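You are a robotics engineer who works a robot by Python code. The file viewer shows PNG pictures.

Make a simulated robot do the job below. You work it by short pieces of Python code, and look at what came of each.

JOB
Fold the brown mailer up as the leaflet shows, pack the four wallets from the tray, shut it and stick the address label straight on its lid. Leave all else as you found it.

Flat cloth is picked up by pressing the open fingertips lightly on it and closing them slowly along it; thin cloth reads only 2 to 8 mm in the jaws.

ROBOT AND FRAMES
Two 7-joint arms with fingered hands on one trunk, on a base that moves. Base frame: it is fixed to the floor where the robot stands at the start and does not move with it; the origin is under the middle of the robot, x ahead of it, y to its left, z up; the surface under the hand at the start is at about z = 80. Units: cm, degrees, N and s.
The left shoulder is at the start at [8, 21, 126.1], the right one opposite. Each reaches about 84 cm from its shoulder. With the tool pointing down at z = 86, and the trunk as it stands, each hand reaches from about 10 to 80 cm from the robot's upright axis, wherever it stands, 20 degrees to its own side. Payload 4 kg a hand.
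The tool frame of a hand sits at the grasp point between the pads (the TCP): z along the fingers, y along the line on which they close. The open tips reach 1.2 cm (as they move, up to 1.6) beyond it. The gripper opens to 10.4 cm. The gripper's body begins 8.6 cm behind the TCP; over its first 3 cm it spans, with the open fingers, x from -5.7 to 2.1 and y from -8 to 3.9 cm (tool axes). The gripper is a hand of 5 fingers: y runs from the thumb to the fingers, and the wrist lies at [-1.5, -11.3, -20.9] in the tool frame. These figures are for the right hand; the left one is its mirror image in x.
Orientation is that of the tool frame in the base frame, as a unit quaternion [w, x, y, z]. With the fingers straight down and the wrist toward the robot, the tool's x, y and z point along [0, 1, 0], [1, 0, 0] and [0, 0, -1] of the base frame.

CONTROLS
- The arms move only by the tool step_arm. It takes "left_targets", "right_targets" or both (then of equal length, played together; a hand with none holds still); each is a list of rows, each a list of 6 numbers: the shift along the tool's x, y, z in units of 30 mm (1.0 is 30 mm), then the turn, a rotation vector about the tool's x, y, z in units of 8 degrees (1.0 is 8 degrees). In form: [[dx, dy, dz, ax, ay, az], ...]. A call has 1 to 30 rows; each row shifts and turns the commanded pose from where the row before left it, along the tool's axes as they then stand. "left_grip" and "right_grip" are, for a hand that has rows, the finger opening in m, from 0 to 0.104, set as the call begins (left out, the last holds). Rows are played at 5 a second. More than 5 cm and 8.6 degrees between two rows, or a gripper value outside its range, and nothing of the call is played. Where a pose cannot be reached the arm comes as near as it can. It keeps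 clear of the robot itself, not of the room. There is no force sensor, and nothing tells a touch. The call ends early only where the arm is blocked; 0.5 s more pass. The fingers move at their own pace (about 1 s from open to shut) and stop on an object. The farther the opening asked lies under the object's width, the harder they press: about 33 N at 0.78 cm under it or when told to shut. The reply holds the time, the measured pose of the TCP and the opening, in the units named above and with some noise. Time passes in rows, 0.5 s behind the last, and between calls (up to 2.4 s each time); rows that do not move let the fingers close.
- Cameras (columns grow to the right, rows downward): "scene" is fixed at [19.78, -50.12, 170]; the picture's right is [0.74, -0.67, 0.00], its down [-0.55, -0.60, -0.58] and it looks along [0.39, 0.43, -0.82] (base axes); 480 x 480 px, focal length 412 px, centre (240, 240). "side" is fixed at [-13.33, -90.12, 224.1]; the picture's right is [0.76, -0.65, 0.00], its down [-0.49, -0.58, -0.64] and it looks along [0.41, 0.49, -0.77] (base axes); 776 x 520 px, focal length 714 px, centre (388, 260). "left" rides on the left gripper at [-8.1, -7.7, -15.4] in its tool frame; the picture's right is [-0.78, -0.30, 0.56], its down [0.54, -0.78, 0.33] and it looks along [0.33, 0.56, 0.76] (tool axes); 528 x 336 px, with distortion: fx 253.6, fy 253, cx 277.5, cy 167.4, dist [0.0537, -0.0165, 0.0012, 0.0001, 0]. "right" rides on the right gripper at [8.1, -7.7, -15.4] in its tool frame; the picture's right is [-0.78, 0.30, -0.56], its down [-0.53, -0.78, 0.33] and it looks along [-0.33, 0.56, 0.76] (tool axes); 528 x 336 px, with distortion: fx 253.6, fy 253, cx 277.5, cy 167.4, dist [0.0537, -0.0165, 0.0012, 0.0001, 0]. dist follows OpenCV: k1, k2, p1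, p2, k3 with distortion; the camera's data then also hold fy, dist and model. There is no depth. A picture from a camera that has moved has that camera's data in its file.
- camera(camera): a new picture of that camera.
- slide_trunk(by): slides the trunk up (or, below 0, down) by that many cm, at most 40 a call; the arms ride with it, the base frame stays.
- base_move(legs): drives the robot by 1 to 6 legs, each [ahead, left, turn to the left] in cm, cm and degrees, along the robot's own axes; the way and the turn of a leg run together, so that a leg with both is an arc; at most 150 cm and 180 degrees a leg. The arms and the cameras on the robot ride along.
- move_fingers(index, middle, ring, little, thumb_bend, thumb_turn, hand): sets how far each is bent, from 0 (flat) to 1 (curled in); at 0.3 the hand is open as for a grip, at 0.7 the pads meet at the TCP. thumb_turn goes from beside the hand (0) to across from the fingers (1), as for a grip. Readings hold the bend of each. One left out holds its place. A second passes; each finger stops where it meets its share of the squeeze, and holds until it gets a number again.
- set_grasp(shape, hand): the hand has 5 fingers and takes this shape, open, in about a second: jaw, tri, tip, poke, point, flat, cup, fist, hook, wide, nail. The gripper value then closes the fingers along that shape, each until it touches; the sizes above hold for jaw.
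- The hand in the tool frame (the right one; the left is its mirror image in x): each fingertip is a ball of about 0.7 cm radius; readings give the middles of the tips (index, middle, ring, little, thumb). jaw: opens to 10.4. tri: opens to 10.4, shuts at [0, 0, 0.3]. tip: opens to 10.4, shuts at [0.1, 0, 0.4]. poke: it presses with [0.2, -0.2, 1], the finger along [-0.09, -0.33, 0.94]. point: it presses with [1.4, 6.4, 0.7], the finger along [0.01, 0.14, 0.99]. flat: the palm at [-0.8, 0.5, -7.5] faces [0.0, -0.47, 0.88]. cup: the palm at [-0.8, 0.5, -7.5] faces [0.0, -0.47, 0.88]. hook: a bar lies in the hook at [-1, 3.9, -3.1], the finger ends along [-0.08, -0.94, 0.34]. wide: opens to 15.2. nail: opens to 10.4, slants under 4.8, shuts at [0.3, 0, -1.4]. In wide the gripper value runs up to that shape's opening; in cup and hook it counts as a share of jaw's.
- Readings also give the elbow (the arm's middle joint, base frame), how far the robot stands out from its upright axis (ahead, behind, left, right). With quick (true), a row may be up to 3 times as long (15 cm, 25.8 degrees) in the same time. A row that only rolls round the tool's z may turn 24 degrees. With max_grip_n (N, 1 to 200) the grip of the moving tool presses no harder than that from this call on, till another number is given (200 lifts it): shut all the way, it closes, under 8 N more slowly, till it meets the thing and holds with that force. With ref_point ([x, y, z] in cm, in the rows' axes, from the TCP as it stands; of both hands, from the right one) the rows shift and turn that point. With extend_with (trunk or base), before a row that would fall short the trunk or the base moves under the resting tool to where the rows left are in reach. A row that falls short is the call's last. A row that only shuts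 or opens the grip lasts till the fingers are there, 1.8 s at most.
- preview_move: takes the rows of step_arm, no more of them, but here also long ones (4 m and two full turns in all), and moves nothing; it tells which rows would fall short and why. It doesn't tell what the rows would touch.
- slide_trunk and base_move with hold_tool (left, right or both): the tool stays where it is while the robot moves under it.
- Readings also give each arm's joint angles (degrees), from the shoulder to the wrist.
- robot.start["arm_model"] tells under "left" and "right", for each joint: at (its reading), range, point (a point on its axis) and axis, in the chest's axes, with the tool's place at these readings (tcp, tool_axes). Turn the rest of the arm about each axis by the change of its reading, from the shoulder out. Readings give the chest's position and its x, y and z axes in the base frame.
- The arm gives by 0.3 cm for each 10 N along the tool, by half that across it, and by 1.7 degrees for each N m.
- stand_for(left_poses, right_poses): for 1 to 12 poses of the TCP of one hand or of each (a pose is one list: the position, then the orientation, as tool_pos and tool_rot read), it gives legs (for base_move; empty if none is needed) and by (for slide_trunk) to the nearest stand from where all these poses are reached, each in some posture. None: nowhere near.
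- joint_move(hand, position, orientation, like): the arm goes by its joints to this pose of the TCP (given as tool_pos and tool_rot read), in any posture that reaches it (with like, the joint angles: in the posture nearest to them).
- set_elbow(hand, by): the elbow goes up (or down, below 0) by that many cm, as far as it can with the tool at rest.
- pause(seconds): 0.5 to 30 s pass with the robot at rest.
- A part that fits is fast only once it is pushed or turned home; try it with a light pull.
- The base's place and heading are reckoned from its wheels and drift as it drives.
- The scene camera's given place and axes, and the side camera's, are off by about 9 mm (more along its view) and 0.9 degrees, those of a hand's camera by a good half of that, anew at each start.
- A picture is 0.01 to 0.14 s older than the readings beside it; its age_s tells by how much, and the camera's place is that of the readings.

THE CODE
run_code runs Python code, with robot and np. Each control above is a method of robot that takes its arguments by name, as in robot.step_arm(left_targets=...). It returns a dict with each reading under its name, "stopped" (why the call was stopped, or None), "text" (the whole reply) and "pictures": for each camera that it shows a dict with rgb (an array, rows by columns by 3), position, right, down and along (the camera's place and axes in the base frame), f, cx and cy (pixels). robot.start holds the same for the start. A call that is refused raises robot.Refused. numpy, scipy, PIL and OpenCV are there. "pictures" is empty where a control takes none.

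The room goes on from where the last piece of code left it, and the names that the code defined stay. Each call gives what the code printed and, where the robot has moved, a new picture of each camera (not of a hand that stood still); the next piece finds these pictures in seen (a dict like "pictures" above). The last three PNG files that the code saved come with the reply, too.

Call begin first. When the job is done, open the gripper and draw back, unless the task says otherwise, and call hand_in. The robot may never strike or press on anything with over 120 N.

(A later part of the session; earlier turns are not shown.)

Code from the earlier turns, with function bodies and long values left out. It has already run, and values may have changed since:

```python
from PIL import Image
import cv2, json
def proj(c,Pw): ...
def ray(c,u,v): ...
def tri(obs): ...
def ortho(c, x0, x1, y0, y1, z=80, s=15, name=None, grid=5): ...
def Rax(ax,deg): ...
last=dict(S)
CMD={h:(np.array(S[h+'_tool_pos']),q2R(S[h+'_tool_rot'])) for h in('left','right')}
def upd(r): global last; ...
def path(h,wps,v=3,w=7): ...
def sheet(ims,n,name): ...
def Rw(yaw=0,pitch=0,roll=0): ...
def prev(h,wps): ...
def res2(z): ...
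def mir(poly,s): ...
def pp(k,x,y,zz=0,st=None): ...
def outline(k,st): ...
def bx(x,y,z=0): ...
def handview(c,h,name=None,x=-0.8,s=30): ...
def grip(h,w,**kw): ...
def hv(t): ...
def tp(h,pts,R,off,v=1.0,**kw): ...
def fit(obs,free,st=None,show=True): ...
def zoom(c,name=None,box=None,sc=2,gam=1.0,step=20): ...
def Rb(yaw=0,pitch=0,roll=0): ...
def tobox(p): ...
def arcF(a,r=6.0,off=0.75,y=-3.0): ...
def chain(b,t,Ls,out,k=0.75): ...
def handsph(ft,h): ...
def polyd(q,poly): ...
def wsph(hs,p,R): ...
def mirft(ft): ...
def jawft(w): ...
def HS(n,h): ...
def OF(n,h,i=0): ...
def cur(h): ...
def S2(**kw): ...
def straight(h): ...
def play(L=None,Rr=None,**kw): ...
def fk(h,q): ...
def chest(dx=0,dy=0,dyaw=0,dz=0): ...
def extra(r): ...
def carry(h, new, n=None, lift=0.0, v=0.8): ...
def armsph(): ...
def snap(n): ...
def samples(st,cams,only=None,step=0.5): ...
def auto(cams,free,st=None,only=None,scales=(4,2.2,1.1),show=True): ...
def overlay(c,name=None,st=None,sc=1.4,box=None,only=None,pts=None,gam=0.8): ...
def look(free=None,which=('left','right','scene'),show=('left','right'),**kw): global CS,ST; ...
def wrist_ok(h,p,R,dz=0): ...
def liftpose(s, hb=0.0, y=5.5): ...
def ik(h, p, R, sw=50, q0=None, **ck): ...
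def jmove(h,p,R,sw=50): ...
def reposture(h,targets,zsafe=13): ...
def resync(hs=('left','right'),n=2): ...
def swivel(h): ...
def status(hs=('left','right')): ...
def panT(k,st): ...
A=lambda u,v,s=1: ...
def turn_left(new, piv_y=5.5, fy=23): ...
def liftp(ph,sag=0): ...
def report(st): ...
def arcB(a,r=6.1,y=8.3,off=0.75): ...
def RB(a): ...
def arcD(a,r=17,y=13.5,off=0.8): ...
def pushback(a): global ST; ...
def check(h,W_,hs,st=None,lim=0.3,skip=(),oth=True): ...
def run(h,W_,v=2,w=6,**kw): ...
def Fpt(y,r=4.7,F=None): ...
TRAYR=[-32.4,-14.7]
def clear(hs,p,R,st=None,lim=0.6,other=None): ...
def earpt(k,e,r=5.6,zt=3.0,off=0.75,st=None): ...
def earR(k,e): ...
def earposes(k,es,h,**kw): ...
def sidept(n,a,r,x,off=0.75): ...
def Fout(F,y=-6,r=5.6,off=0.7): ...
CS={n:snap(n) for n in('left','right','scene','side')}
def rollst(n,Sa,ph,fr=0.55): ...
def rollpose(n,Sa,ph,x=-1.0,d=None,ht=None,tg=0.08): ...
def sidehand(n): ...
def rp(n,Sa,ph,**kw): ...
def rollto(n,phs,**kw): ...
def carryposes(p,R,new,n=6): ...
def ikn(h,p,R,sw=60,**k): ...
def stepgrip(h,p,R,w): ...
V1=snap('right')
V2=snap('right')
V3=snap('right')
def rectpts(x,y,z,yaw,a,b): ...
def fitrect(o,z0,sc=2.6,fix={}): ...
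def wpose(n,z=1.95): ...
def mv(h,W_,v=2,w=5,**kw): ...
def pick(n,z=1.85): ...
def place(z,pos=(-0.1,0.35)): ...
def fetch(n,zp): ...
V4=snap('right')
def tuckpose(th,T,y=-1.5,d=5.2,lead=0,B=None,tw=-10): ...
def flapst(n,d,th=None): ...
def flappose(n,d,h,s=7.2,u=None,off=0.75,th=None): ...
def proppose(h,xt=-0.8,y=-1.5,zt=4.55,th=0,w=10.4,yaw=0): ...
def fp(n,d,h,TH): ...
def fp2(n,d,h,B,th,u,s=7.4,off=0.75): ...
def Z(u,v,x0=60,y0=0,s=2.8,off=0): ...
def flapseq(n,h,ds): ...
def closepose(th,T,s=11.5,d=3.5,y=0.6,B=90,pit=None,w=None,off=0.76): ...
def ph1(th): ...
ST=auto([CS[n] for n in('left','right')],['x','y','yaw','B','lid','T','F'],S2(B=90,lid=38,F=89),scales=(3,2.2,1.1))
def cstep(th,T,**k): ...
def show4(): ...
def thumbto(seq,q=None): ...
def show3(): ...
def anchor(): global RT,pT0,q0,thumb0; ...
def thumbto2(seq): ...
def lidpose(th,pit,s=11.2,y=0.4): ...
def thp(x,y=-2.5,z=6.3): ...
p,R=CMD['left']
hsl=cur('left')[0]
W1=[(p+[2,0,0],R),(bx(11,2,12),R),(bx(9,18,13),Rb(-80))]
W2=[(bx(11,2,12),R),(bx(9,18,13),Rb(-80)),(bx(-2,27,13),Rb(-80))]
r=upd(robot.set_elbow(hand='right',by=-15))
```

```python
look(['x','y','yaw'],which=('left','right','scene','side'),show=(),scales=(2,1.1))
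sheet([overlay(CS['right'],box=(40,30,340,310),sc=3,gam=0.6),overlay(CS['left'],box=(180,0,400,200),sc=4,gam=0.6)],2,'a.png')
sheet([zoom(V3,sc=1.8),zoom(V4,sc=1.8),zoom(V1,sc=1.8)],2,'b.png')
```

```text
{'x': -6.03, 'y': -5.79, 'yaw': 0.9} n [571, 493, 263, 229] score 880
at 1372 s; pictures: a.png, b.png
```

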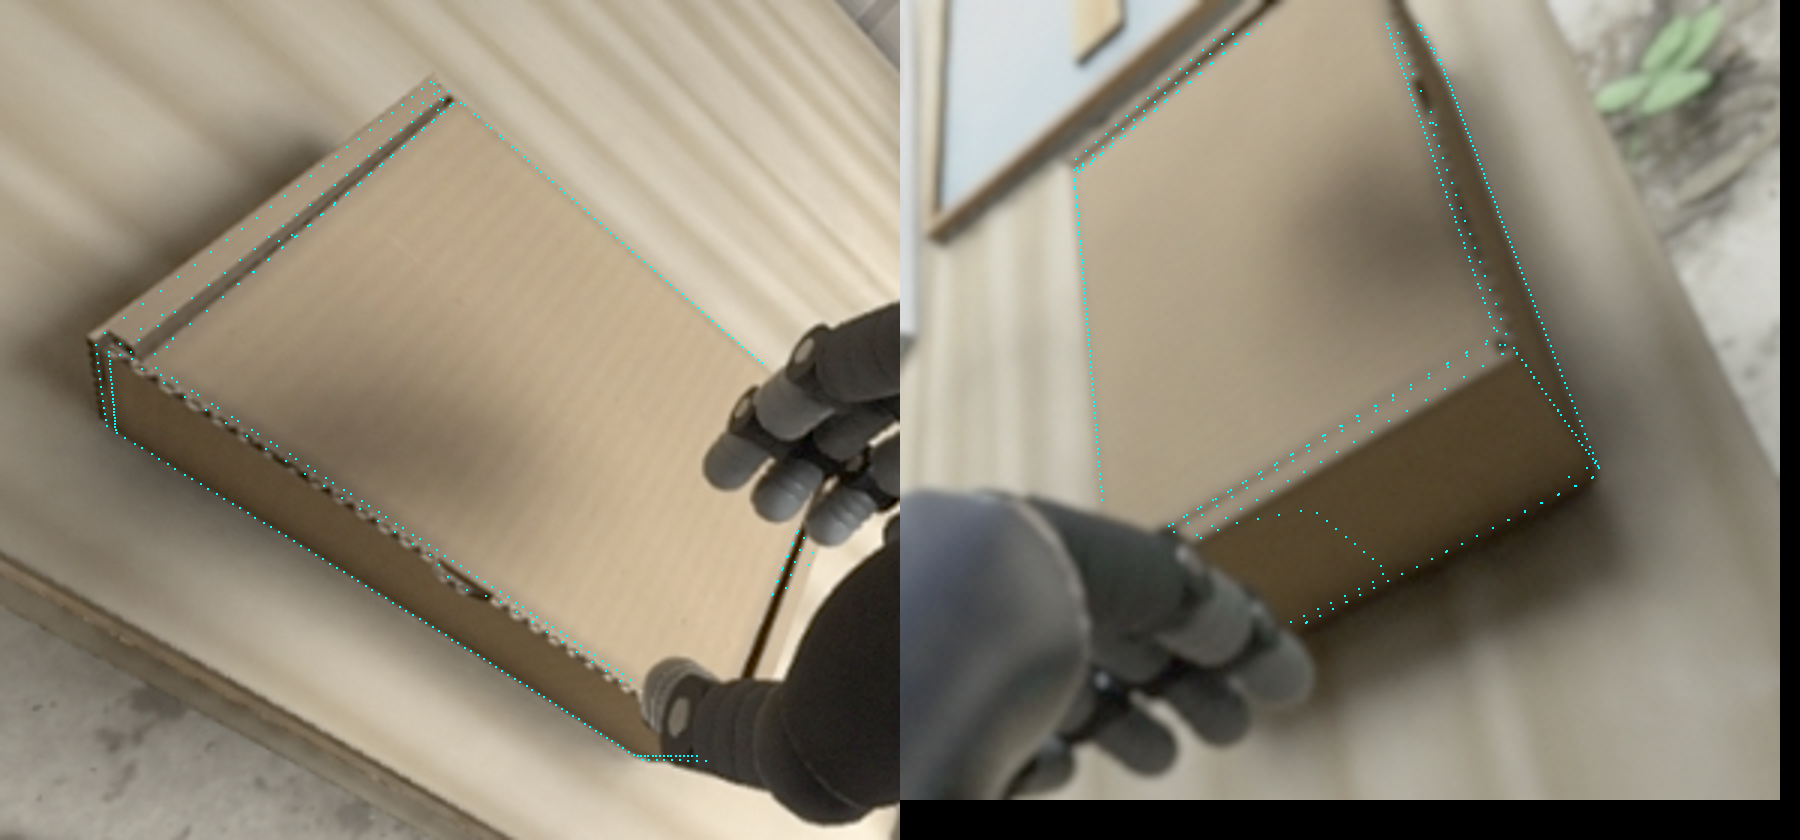

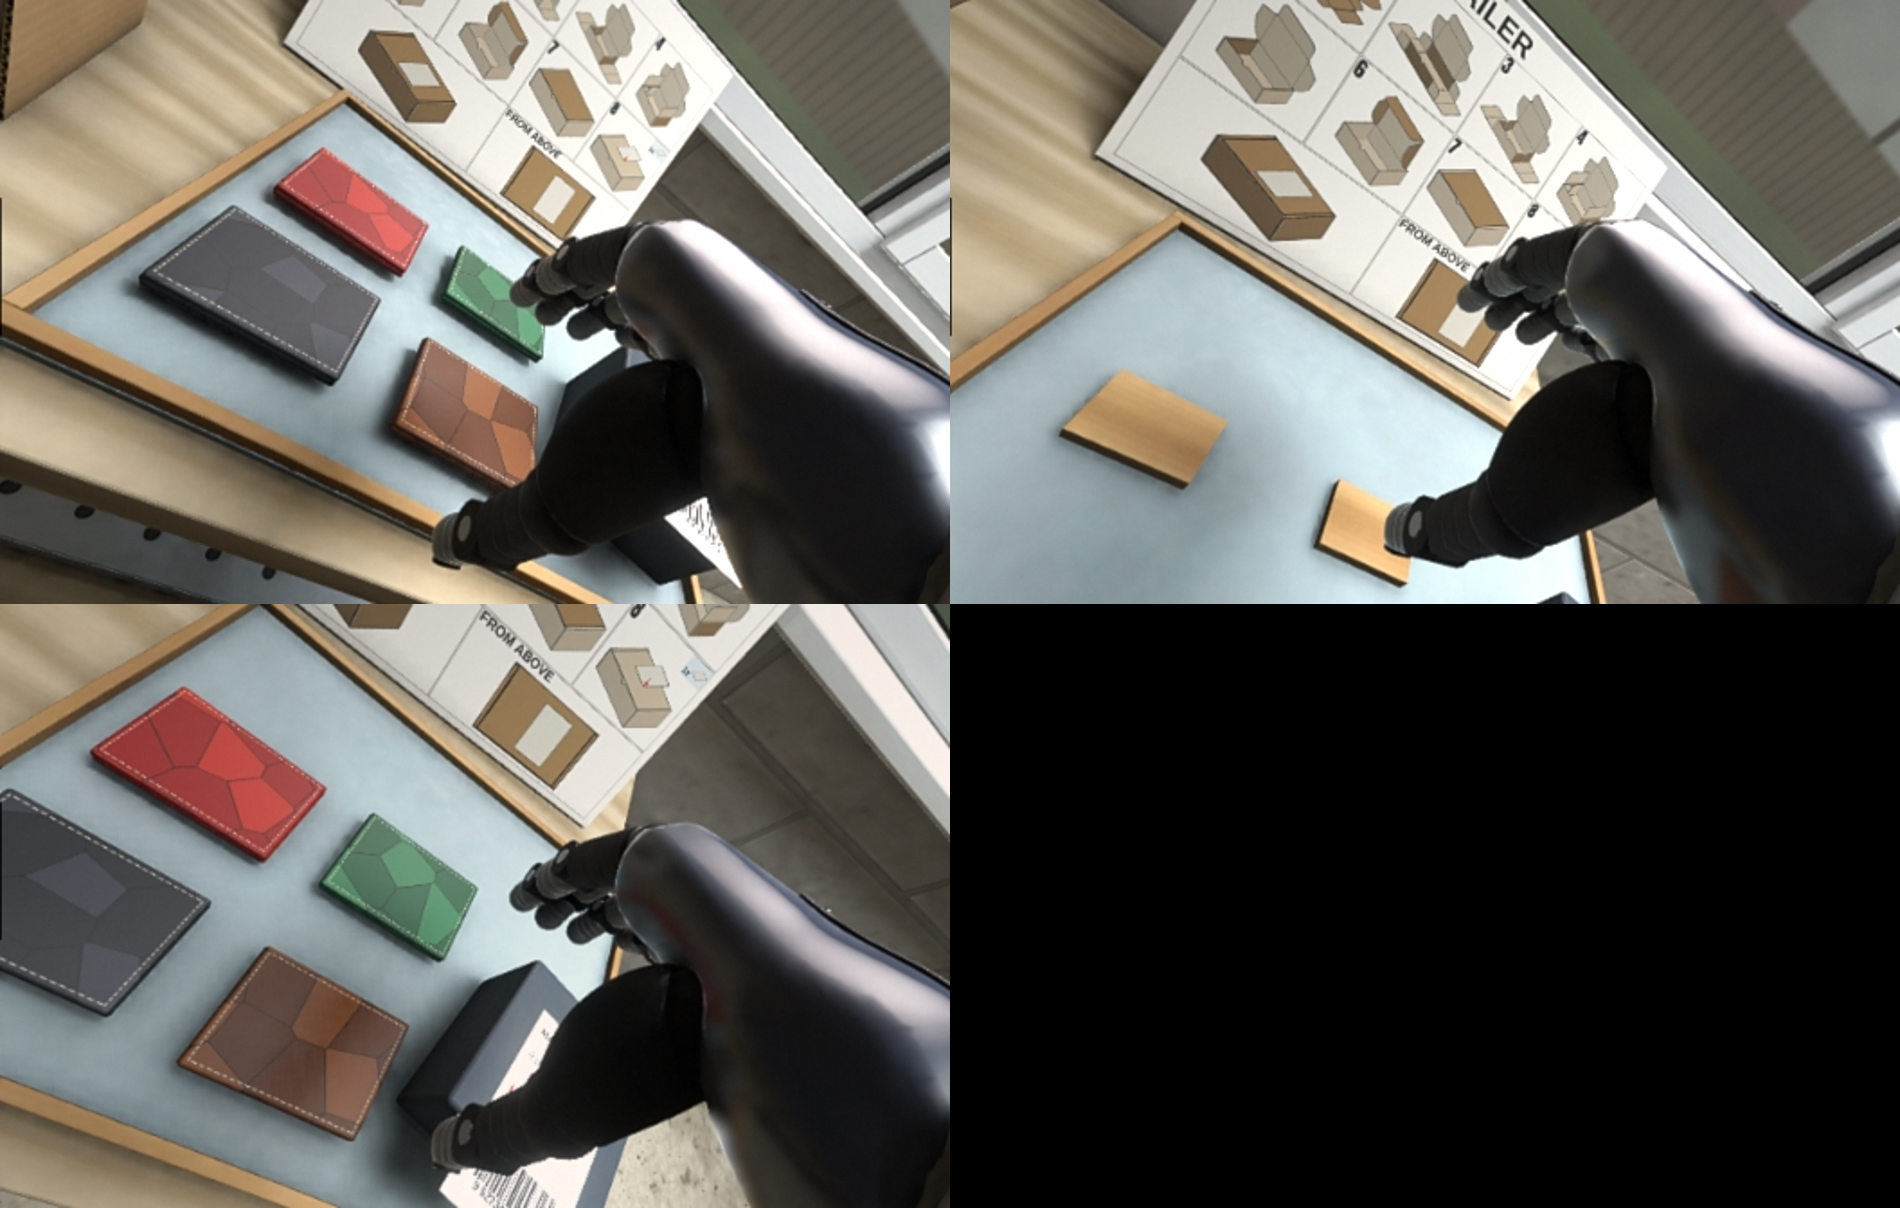

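```python
print(TRAYR)
LY=-15.0
DO=np.array([-8.9,-61.1,0]); DR=Rax('z',LY)
def dclear(hs,p,R):
    c,r=wsph(hs,p,R);l=(c-DO)@DR
    q=np.stack([np.maximum(np.maximum(-0.8-l[:,0],l[:,0]-11),0),np.maximum(np.maximum(-11.3-l[:,1],l[:,1]-0.2),0),np.maximum(l[:,2]-8.1,0)],1)
    d=np.linalg.norm(q,axis=1)-r;i=d.argmin();return round(float(d[i]),1),hs[1][i]
hs4=HS(jawft(4.3),'right')
W1=[((-14,-30,22),Rw(0,15)),((-16,-52,22),Rw(-15,30)),((-14,-66,20),Rw(-15,35))]
print(check('right',W1,hs4),[dclear(hs4,p,R) for p,R in W1])
W2=[((-22,-63.5,16),Rw(-15,60)),((-19,-64.2,9),Rw(-15,78)),((-12,-66,8.1),Rw(-15,80)),((-12,-66,8.1),Rw(-15,90))]
print(check('right',W1+W2,hs4),[dclear(hs4,p,R) for p,R in W2])
```

```text
[-32.4, -14.7]
0 [(30.4, np.str_('lit3')), (16.2, np.str_('ring3')), (10.5, np.str_('th3'))]
0 [(12.8, np.str_('th3')), (7.4, np.str_('mid3')), (0.4, np.str_('th3')), (-0.1, np.str_('th3'))]
at 1372 s; pictures: scene, side
```

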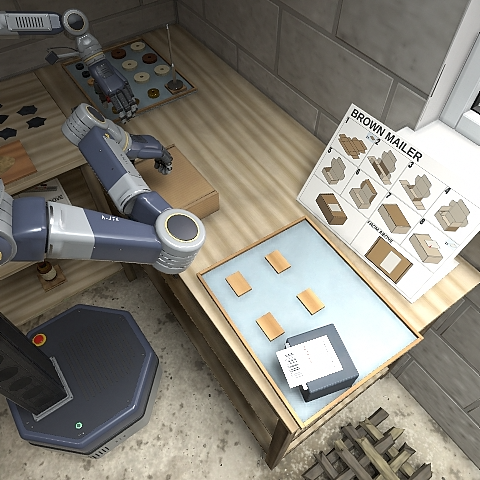

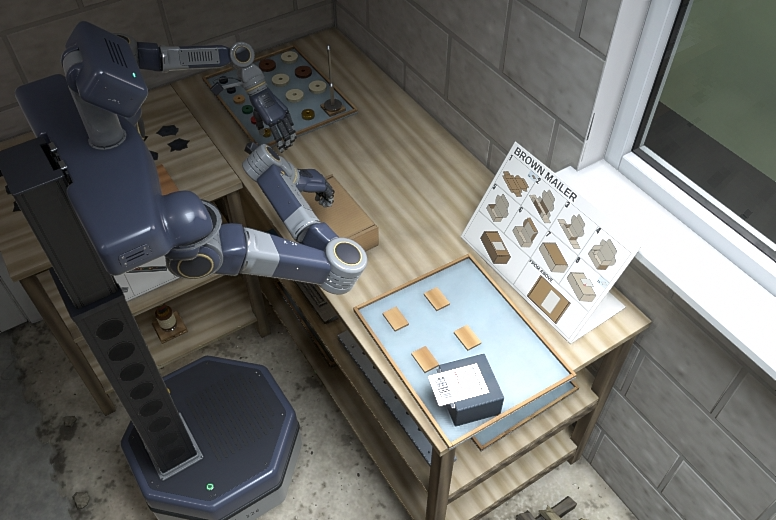

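```python
W1=[((-12,-30,22),Rw(0,15)),((0,-52,22),Rw(-5,20)),((10,-66,17),Rw(-10,20))]
print(check('right',W1,hs4),[dclear(hs4,p,R) for p,R in path('right',W1,3,8)][-6:])
mv('right',W1,2.5,6)
V5=snap('right');status(['right'])
zoom(V5,'a.png',sc=3)
```

```text
0 [(13.9, np.str_('th3')), (12.2, np.str_('th3')), (10.6, np.str_('th3')), (9.3, np.str_('th3')), (8.7, np.str_('th3')), (9.0, np.str_('th3'))]
right box [ 15.26 -60.49  16.78] err [ 0.13 -0.05 -0.22] 0.3 w 4.35 J [68, 76, -86, 52, 85, -28, -10] elb [-37. -59.  35.] sw 80
at 1379 s; pictures: scene, right, side, a.png
```

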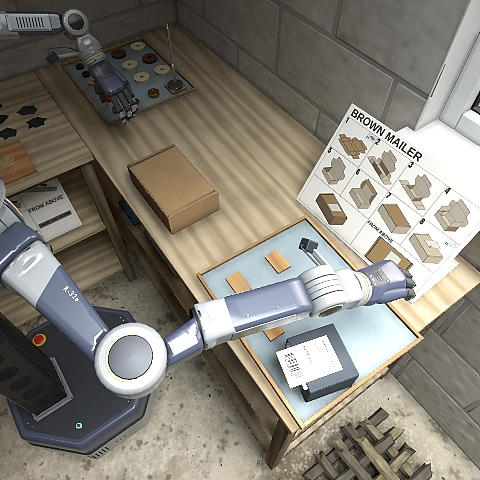

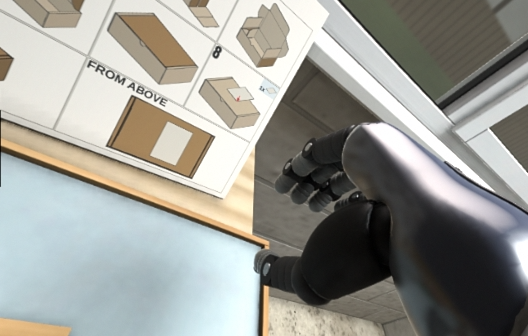

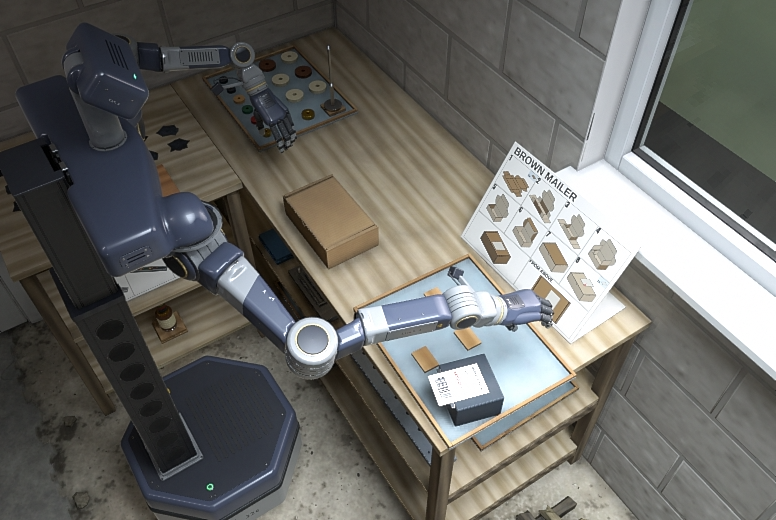

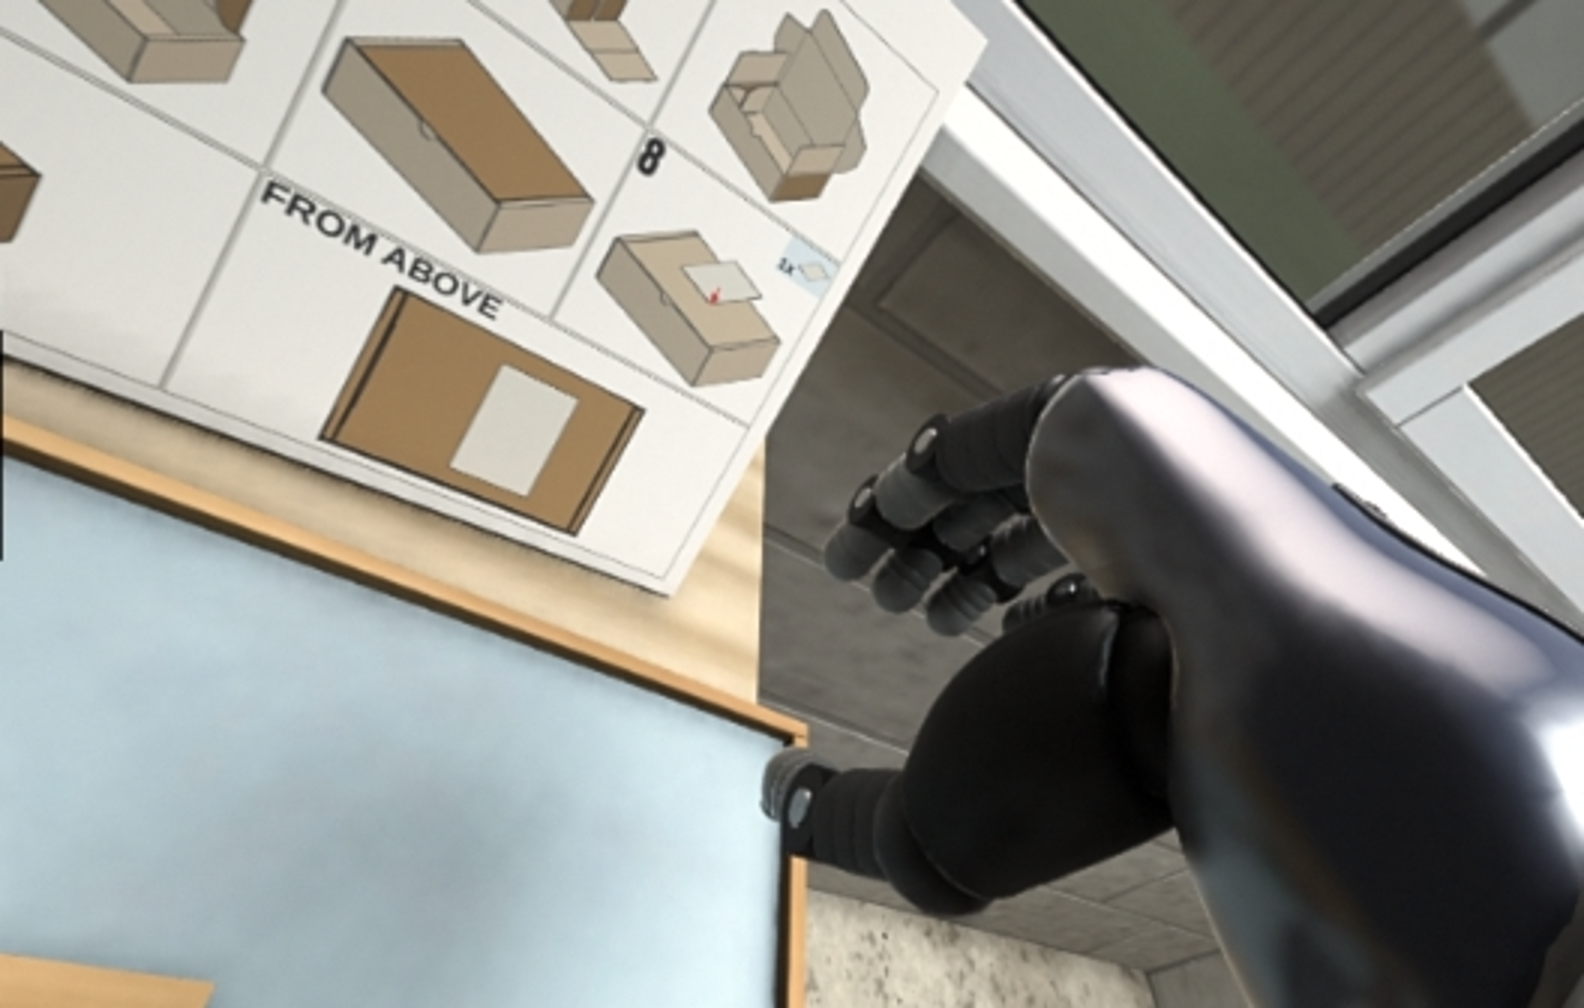

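```python
def und(c,uv):
    out=[]
    for u,v in uv:
        o,d=ray(c,u,v);out.append([d@c['right']/(d@c['along']),d@c['down']/(d@c['along'])])
    return np.array(out,np.float32)
bc=und(V5,np.array([(395,285),(646,408),(576,535),(318,439)])/3)
lc=und(V5,np.array([(502,362),(579,399),(528,495),(449,466)])/3)
dst=np.array([(-11.7,7.65),(11.7,7.65),(11.7,-7.65),(-11.7,-7.65)],np.float32)
Hh=cv2.getPerspectiveTransform(bc,dst)
q=cv2.perspectiveTransform(lc[None],Hh)[0];print(q.round(2),q.mean(0))
s=40
X,Y=np.meshgrid(np.arange(-15,15,1/s),np.arange(11,-11,-1/s))
n=cv2.perspectiveTransform(np.stack([X,Y],-1).astype(np.float32),np.linalg.inv(Hh))
P=V5['position']+n[...,0:1]*V5['right']+n[...,1:2]*V5['down']+V5['along']
uv=proj(V5,P.reshape(-1,3)).reshape(X.shape+(2,)).astype(np.float32)
Image.fromarray(cv2.remap(V5['rgb'],uv[...,0]-.5,uv[...,1]-.5,cv2.INTER_CUBIC)).save('a.png')
```

```text
[[-1.83  5.57]
 [ 5.62  5.52]
 [ 5.69 -5.5 ]
 [-1.71 -5.65]] [ 1.9411491  -0.01563263]
at 1379 s; pictures: a.png
```

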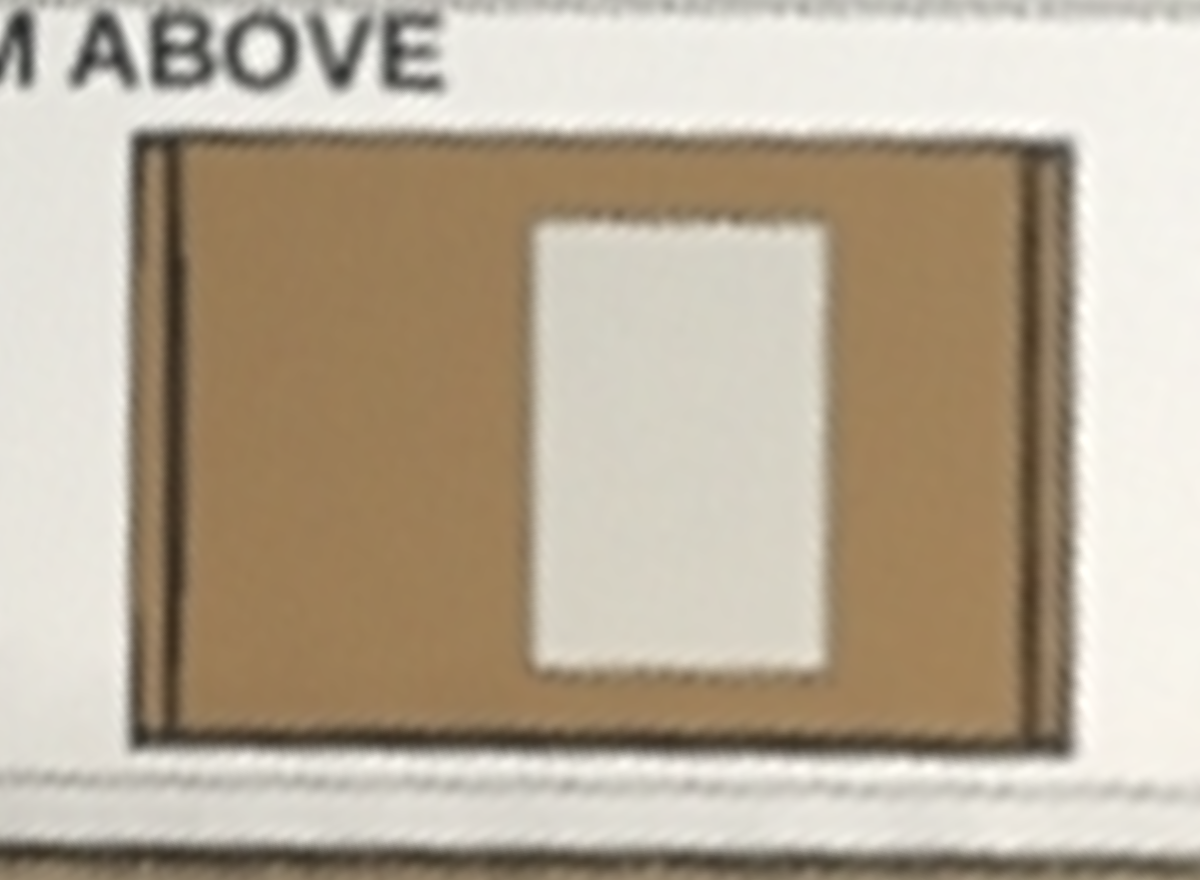

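```python
W1=[((0,-70,19),Rw(-12,10)),((-5,-73,17),Rw(-15,5))]
print(check('right',W1,hs4),[dclear(hs4,p,R) for p,R in path('right',W1,3,8)][-6:])
mv('right',W1,2.5,6)
V6=snap('right')
W1=[((-12,-73,18),Rw(-15,30)),((-17,-70,13),Rw(-15,50))]
print(check('right',W1,hs4),[dclear(hs4,p,R) for p,R in path('right',W1,3,8)][-6:])
mv('right',W1,2.5,6)
V7=snap('right');status(['right'])
zoom(V6,'a.png',sc=3);zoom(V7,'b.png',sc=3)
```

```text
0 [(8.3, np.str_('th3')), (8.8, np.str_('th3')), (9.4, np.str_('th3')), (8.8, np.str_('th3')), (8.2, np.str_('th3')), (7.6, np.str_('th3'))]
0 [(7.5, np.str_('th3')), (7.5, np.str_('th3')), (7.7, np.str_('th3')), (6.3, np.str_('th3')), (5.7, np.str_('th3')), (6.1, np.str_('th3'))]
right box [-11.87 -64.05  12.99] err [ 0.06 -0.01 -0.01] 0.3 w 4.35 J [107, 16, -35, 81, 92, -56, -83] elb [-50. -37.  14.] sw 11
at 1383 s; pictures: scene, right, side, a.png, b.png
```

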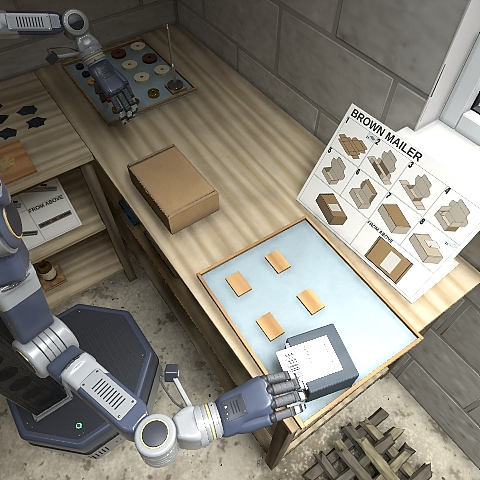

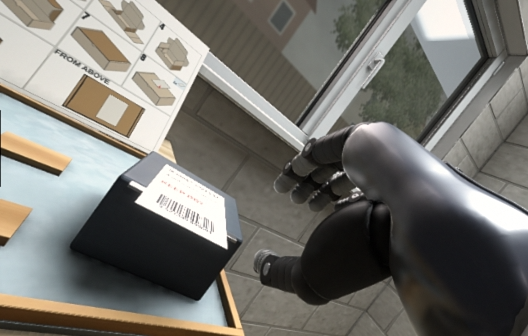

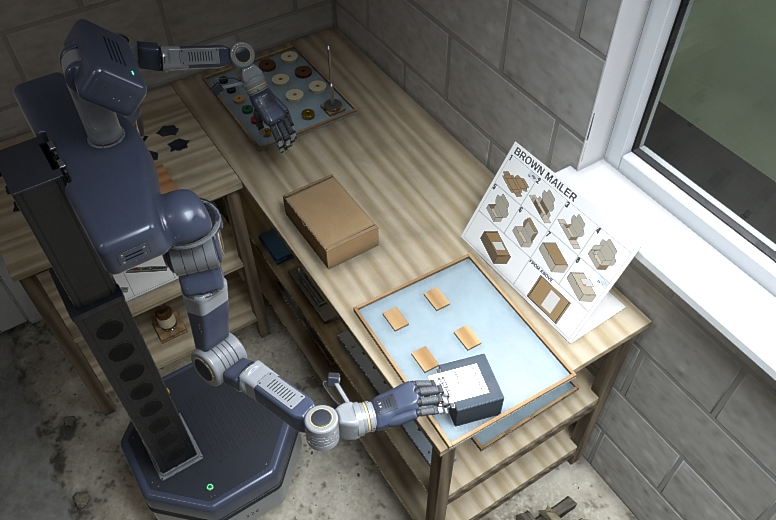

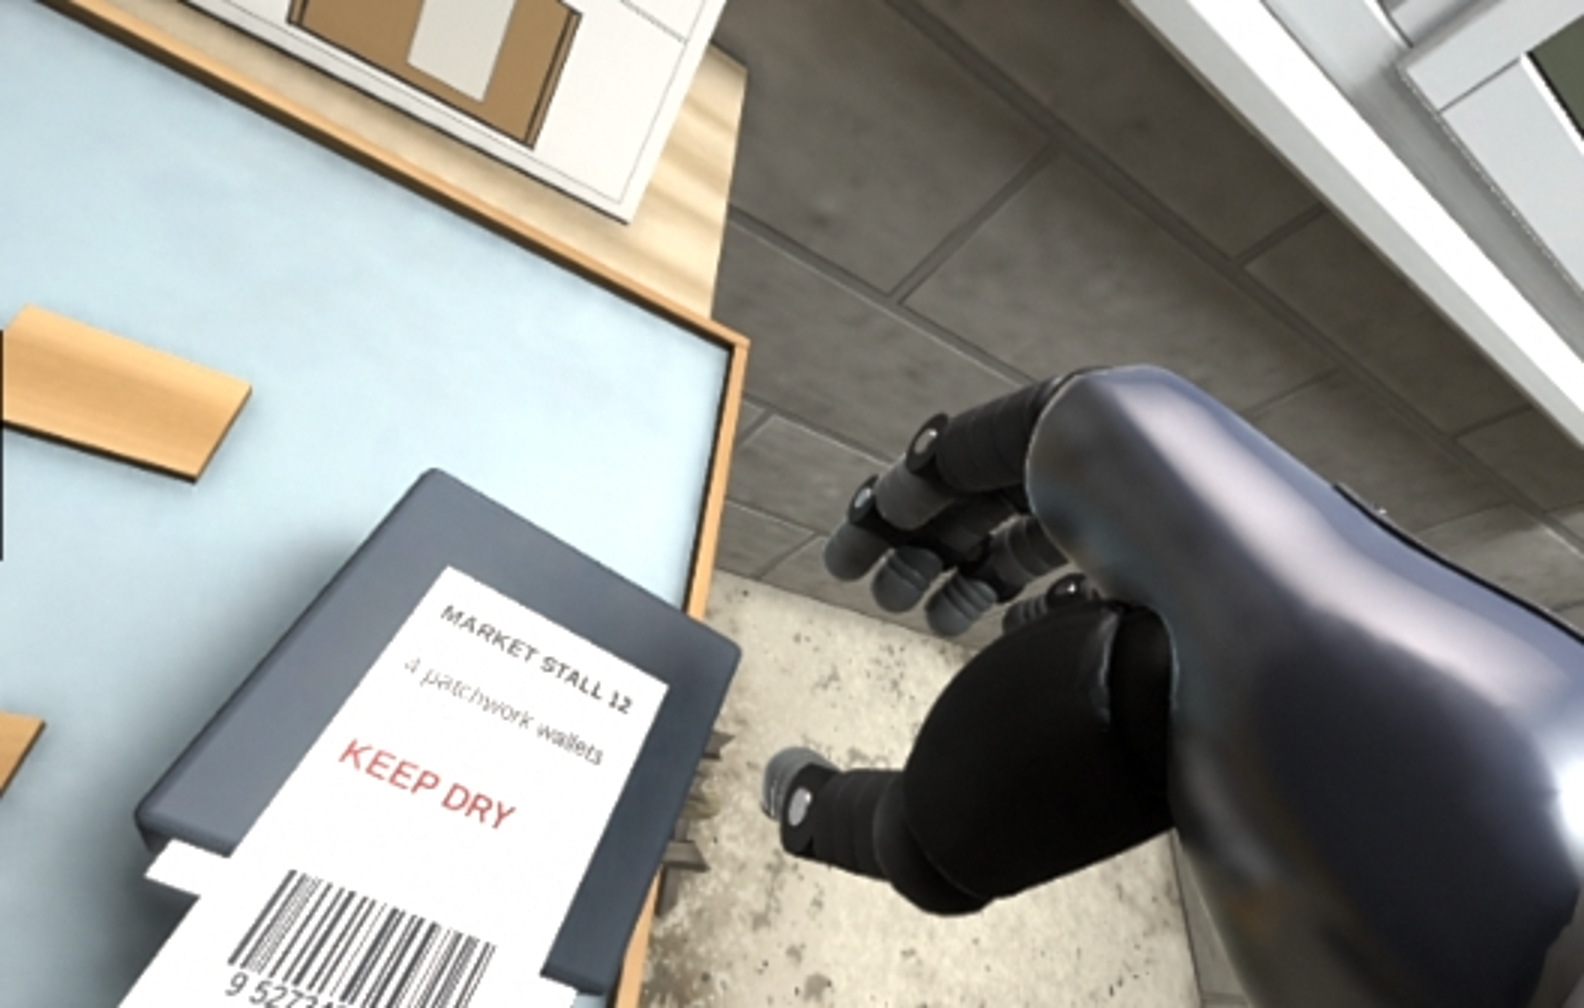

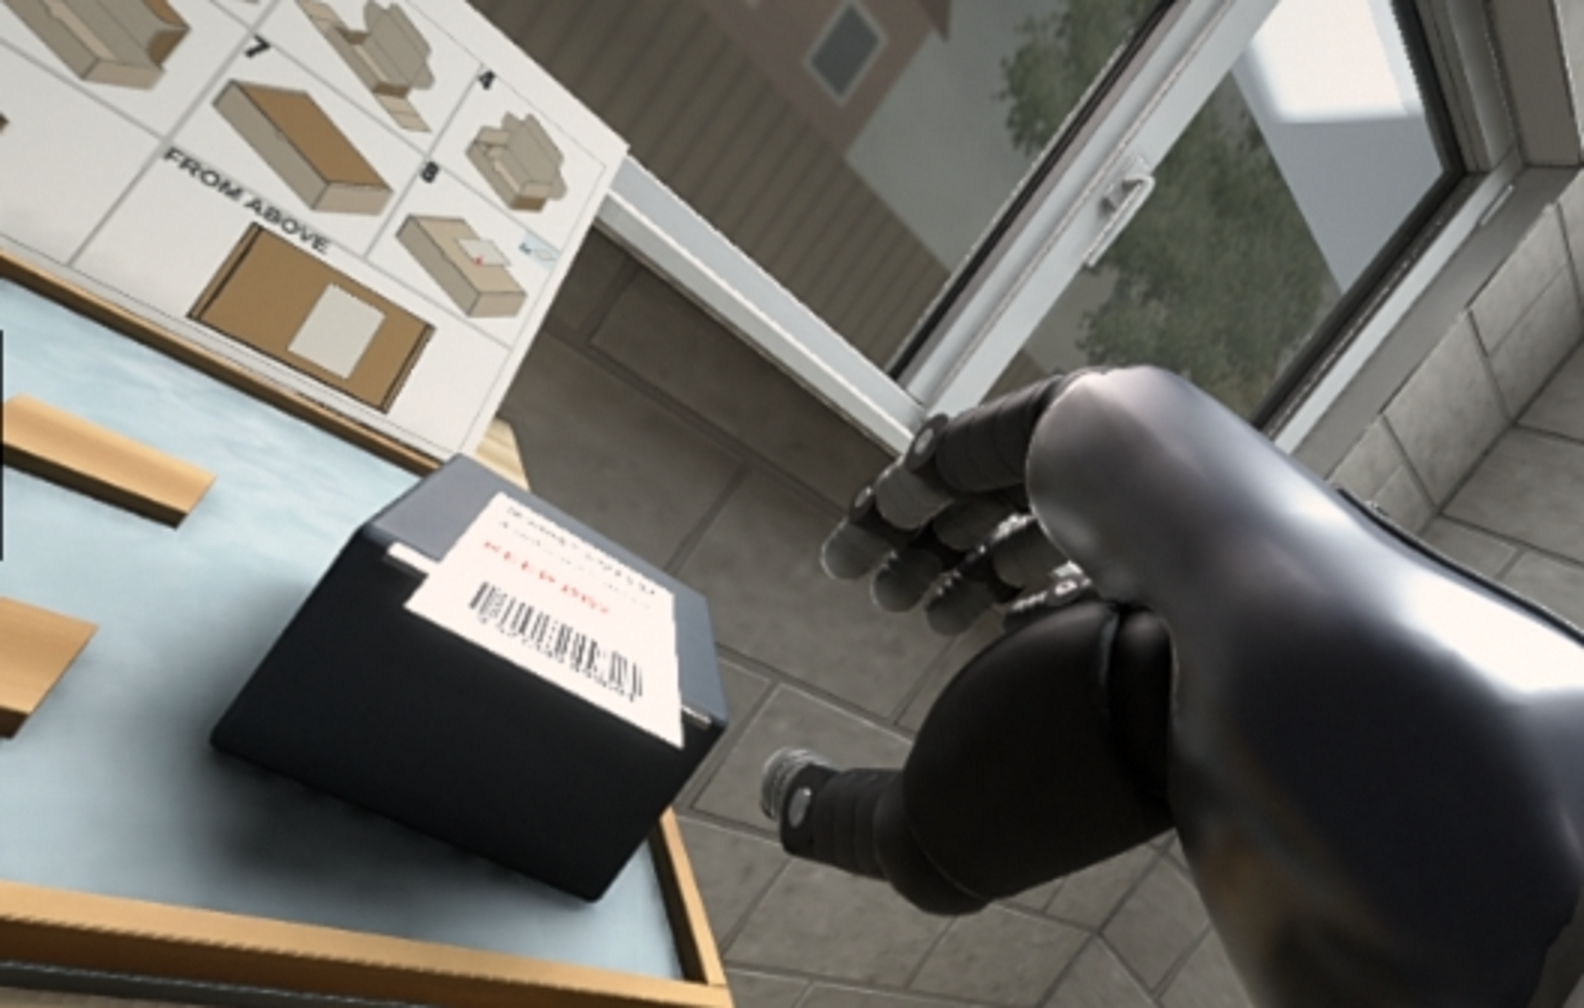

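```python
o={0:[(V2,393,510),(V6,449,567),(V7,499,492)],1:[(V2,573,679),(V6,670,684),(V7,672,595)],2:[(V7,683,747)],3:[(V7,404,606)]}
LB,e=fitrect(o,[-8,-67,8.1,-15,11.2,7.35],sc=3);print(LB,e)
print(rectpts(*[LB[k] for k in ['x','y','z','yaw','a','b']]).round(2))
for nm,ob in dict(dBL=[(V2,410,420),(V6,432,467),(V7,459,453)],dFL=[(V2,26,662),(V6,135,812),(V7,361,529)],dBR=[(V2,663,662),(V6,741,652),(V7,707,598)],sL=[(V2,12,715),(V6,146,876),(V7,387,551)],sR=[(V2,347,977),(V7,708,725)]).items():
    p,r=tri([(c,u/3,v/3) for c,u,v in ob]);print(nm,p.round(2),r,((p-[LB['x'],LB['y'],0])@Rax('z',LB['yaw'])).round(2))
ims=[ortho(c,-17,3,-77,-58,LB['z'],30,None,5) for c in (V2,V6,V7)]
sheet(ims,3,'a.png')
```

```text
{'x': -8.03, 'y': -67.22, 'z': 8.05, 'yaw': -15.49, 'a': 11.33, 'b': 7.57} 0.32
[[ -1.56 -65.09   8.05]
 [ -3.58 -72.38   8.05]
 [-14.5  -69.35   8.05]
 [-12.48 -62.06   8.05]]
dBL [  1.43 -63.78   7.87] [0.06, 0.07, 0.04] [8.2  5.84 7.87]
dFL [ -8.72 -60.96   7.75] [0.11, 0.13, 0.04] [-2.33  5.85  7.75]
dBR [ -1.76 -74.9    7.99] [0.05, 0.04, 0.03] [ 8.1  -5.73  7.99]
sL [ -9.85 -61.59   7.95] [0.05, 0.05, 0.01] [-3.26  4.94  7.95]
sR [-12.5  -71.07   7.87] [0.01, 0.01] [-3.28 -4.91  7.87]
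at 1383 s; pictures: a.png
```

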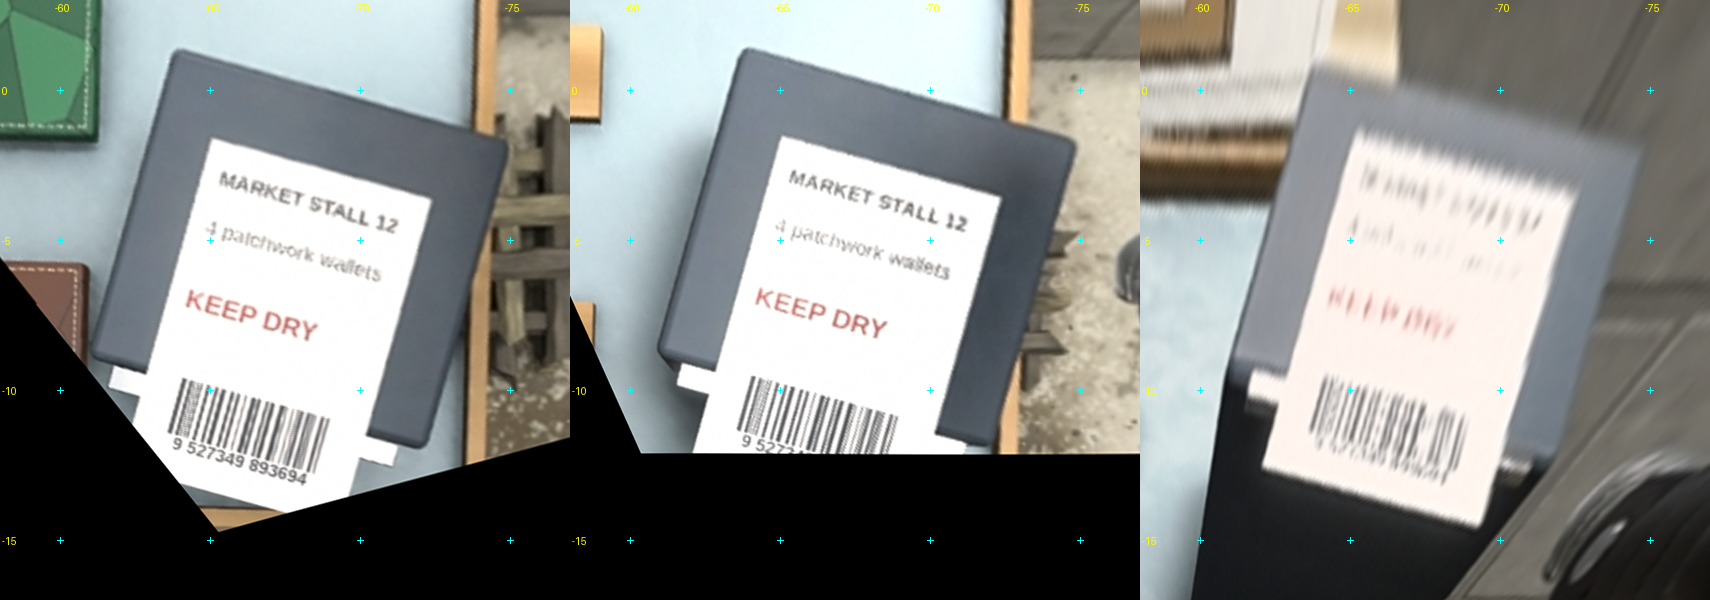

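```python
import linecache,re
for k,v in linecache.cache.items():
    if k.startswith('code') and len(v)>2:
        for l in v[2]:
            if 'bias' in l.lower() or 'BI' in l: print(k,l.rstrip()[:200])
grip('right',0,max_grip_n=15);upd(robot.pause(seconds=1))
print(last['right_grip_width'],last['right_fingertips'])
V8=snap('right');S8=snap('scene');zoom(V8,'a.png',box=(200,100,450,330),sc=5,gam=0.6);zoom(S8,'b.png',box=(180,330,340,450),sc=8,gam=0.7)
```

```text
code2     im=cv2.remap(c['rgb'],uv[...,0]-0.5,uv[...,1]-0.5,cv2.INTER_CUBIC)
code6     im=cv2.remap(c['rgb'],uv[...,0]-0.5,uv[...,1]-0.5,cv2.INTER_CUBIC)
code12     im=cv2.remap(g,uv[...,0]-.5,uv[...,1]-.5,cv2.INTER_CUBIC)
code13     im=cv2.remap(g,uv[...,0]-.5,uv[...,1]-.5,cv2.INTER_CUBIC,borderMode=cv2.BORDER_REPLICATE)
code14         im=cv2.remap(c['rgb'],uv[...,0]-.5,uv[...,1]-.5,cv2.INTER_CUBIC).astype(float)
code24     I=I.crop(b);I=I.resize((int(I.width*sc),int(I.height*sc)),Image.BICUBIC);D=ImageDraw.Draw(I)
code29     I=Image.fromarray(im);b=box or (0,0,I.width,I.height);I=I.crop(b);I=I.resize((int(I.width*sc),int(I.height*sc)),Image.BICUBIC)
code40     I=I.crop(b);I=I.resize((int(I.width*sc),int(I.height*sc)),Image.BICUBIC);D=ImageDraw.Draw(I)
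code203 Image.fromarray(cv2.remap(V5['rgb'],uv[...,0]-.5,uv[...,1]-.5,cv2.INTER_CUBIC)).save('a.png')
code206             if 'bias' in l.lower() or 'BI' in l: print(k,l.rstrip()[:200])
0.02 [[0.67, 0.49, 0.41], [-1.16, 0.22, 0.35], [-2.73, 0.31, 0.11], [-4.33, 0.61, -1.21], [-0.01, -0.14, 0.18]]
at 1387 s; pictures: scene, right, side, a.png, b.png
```

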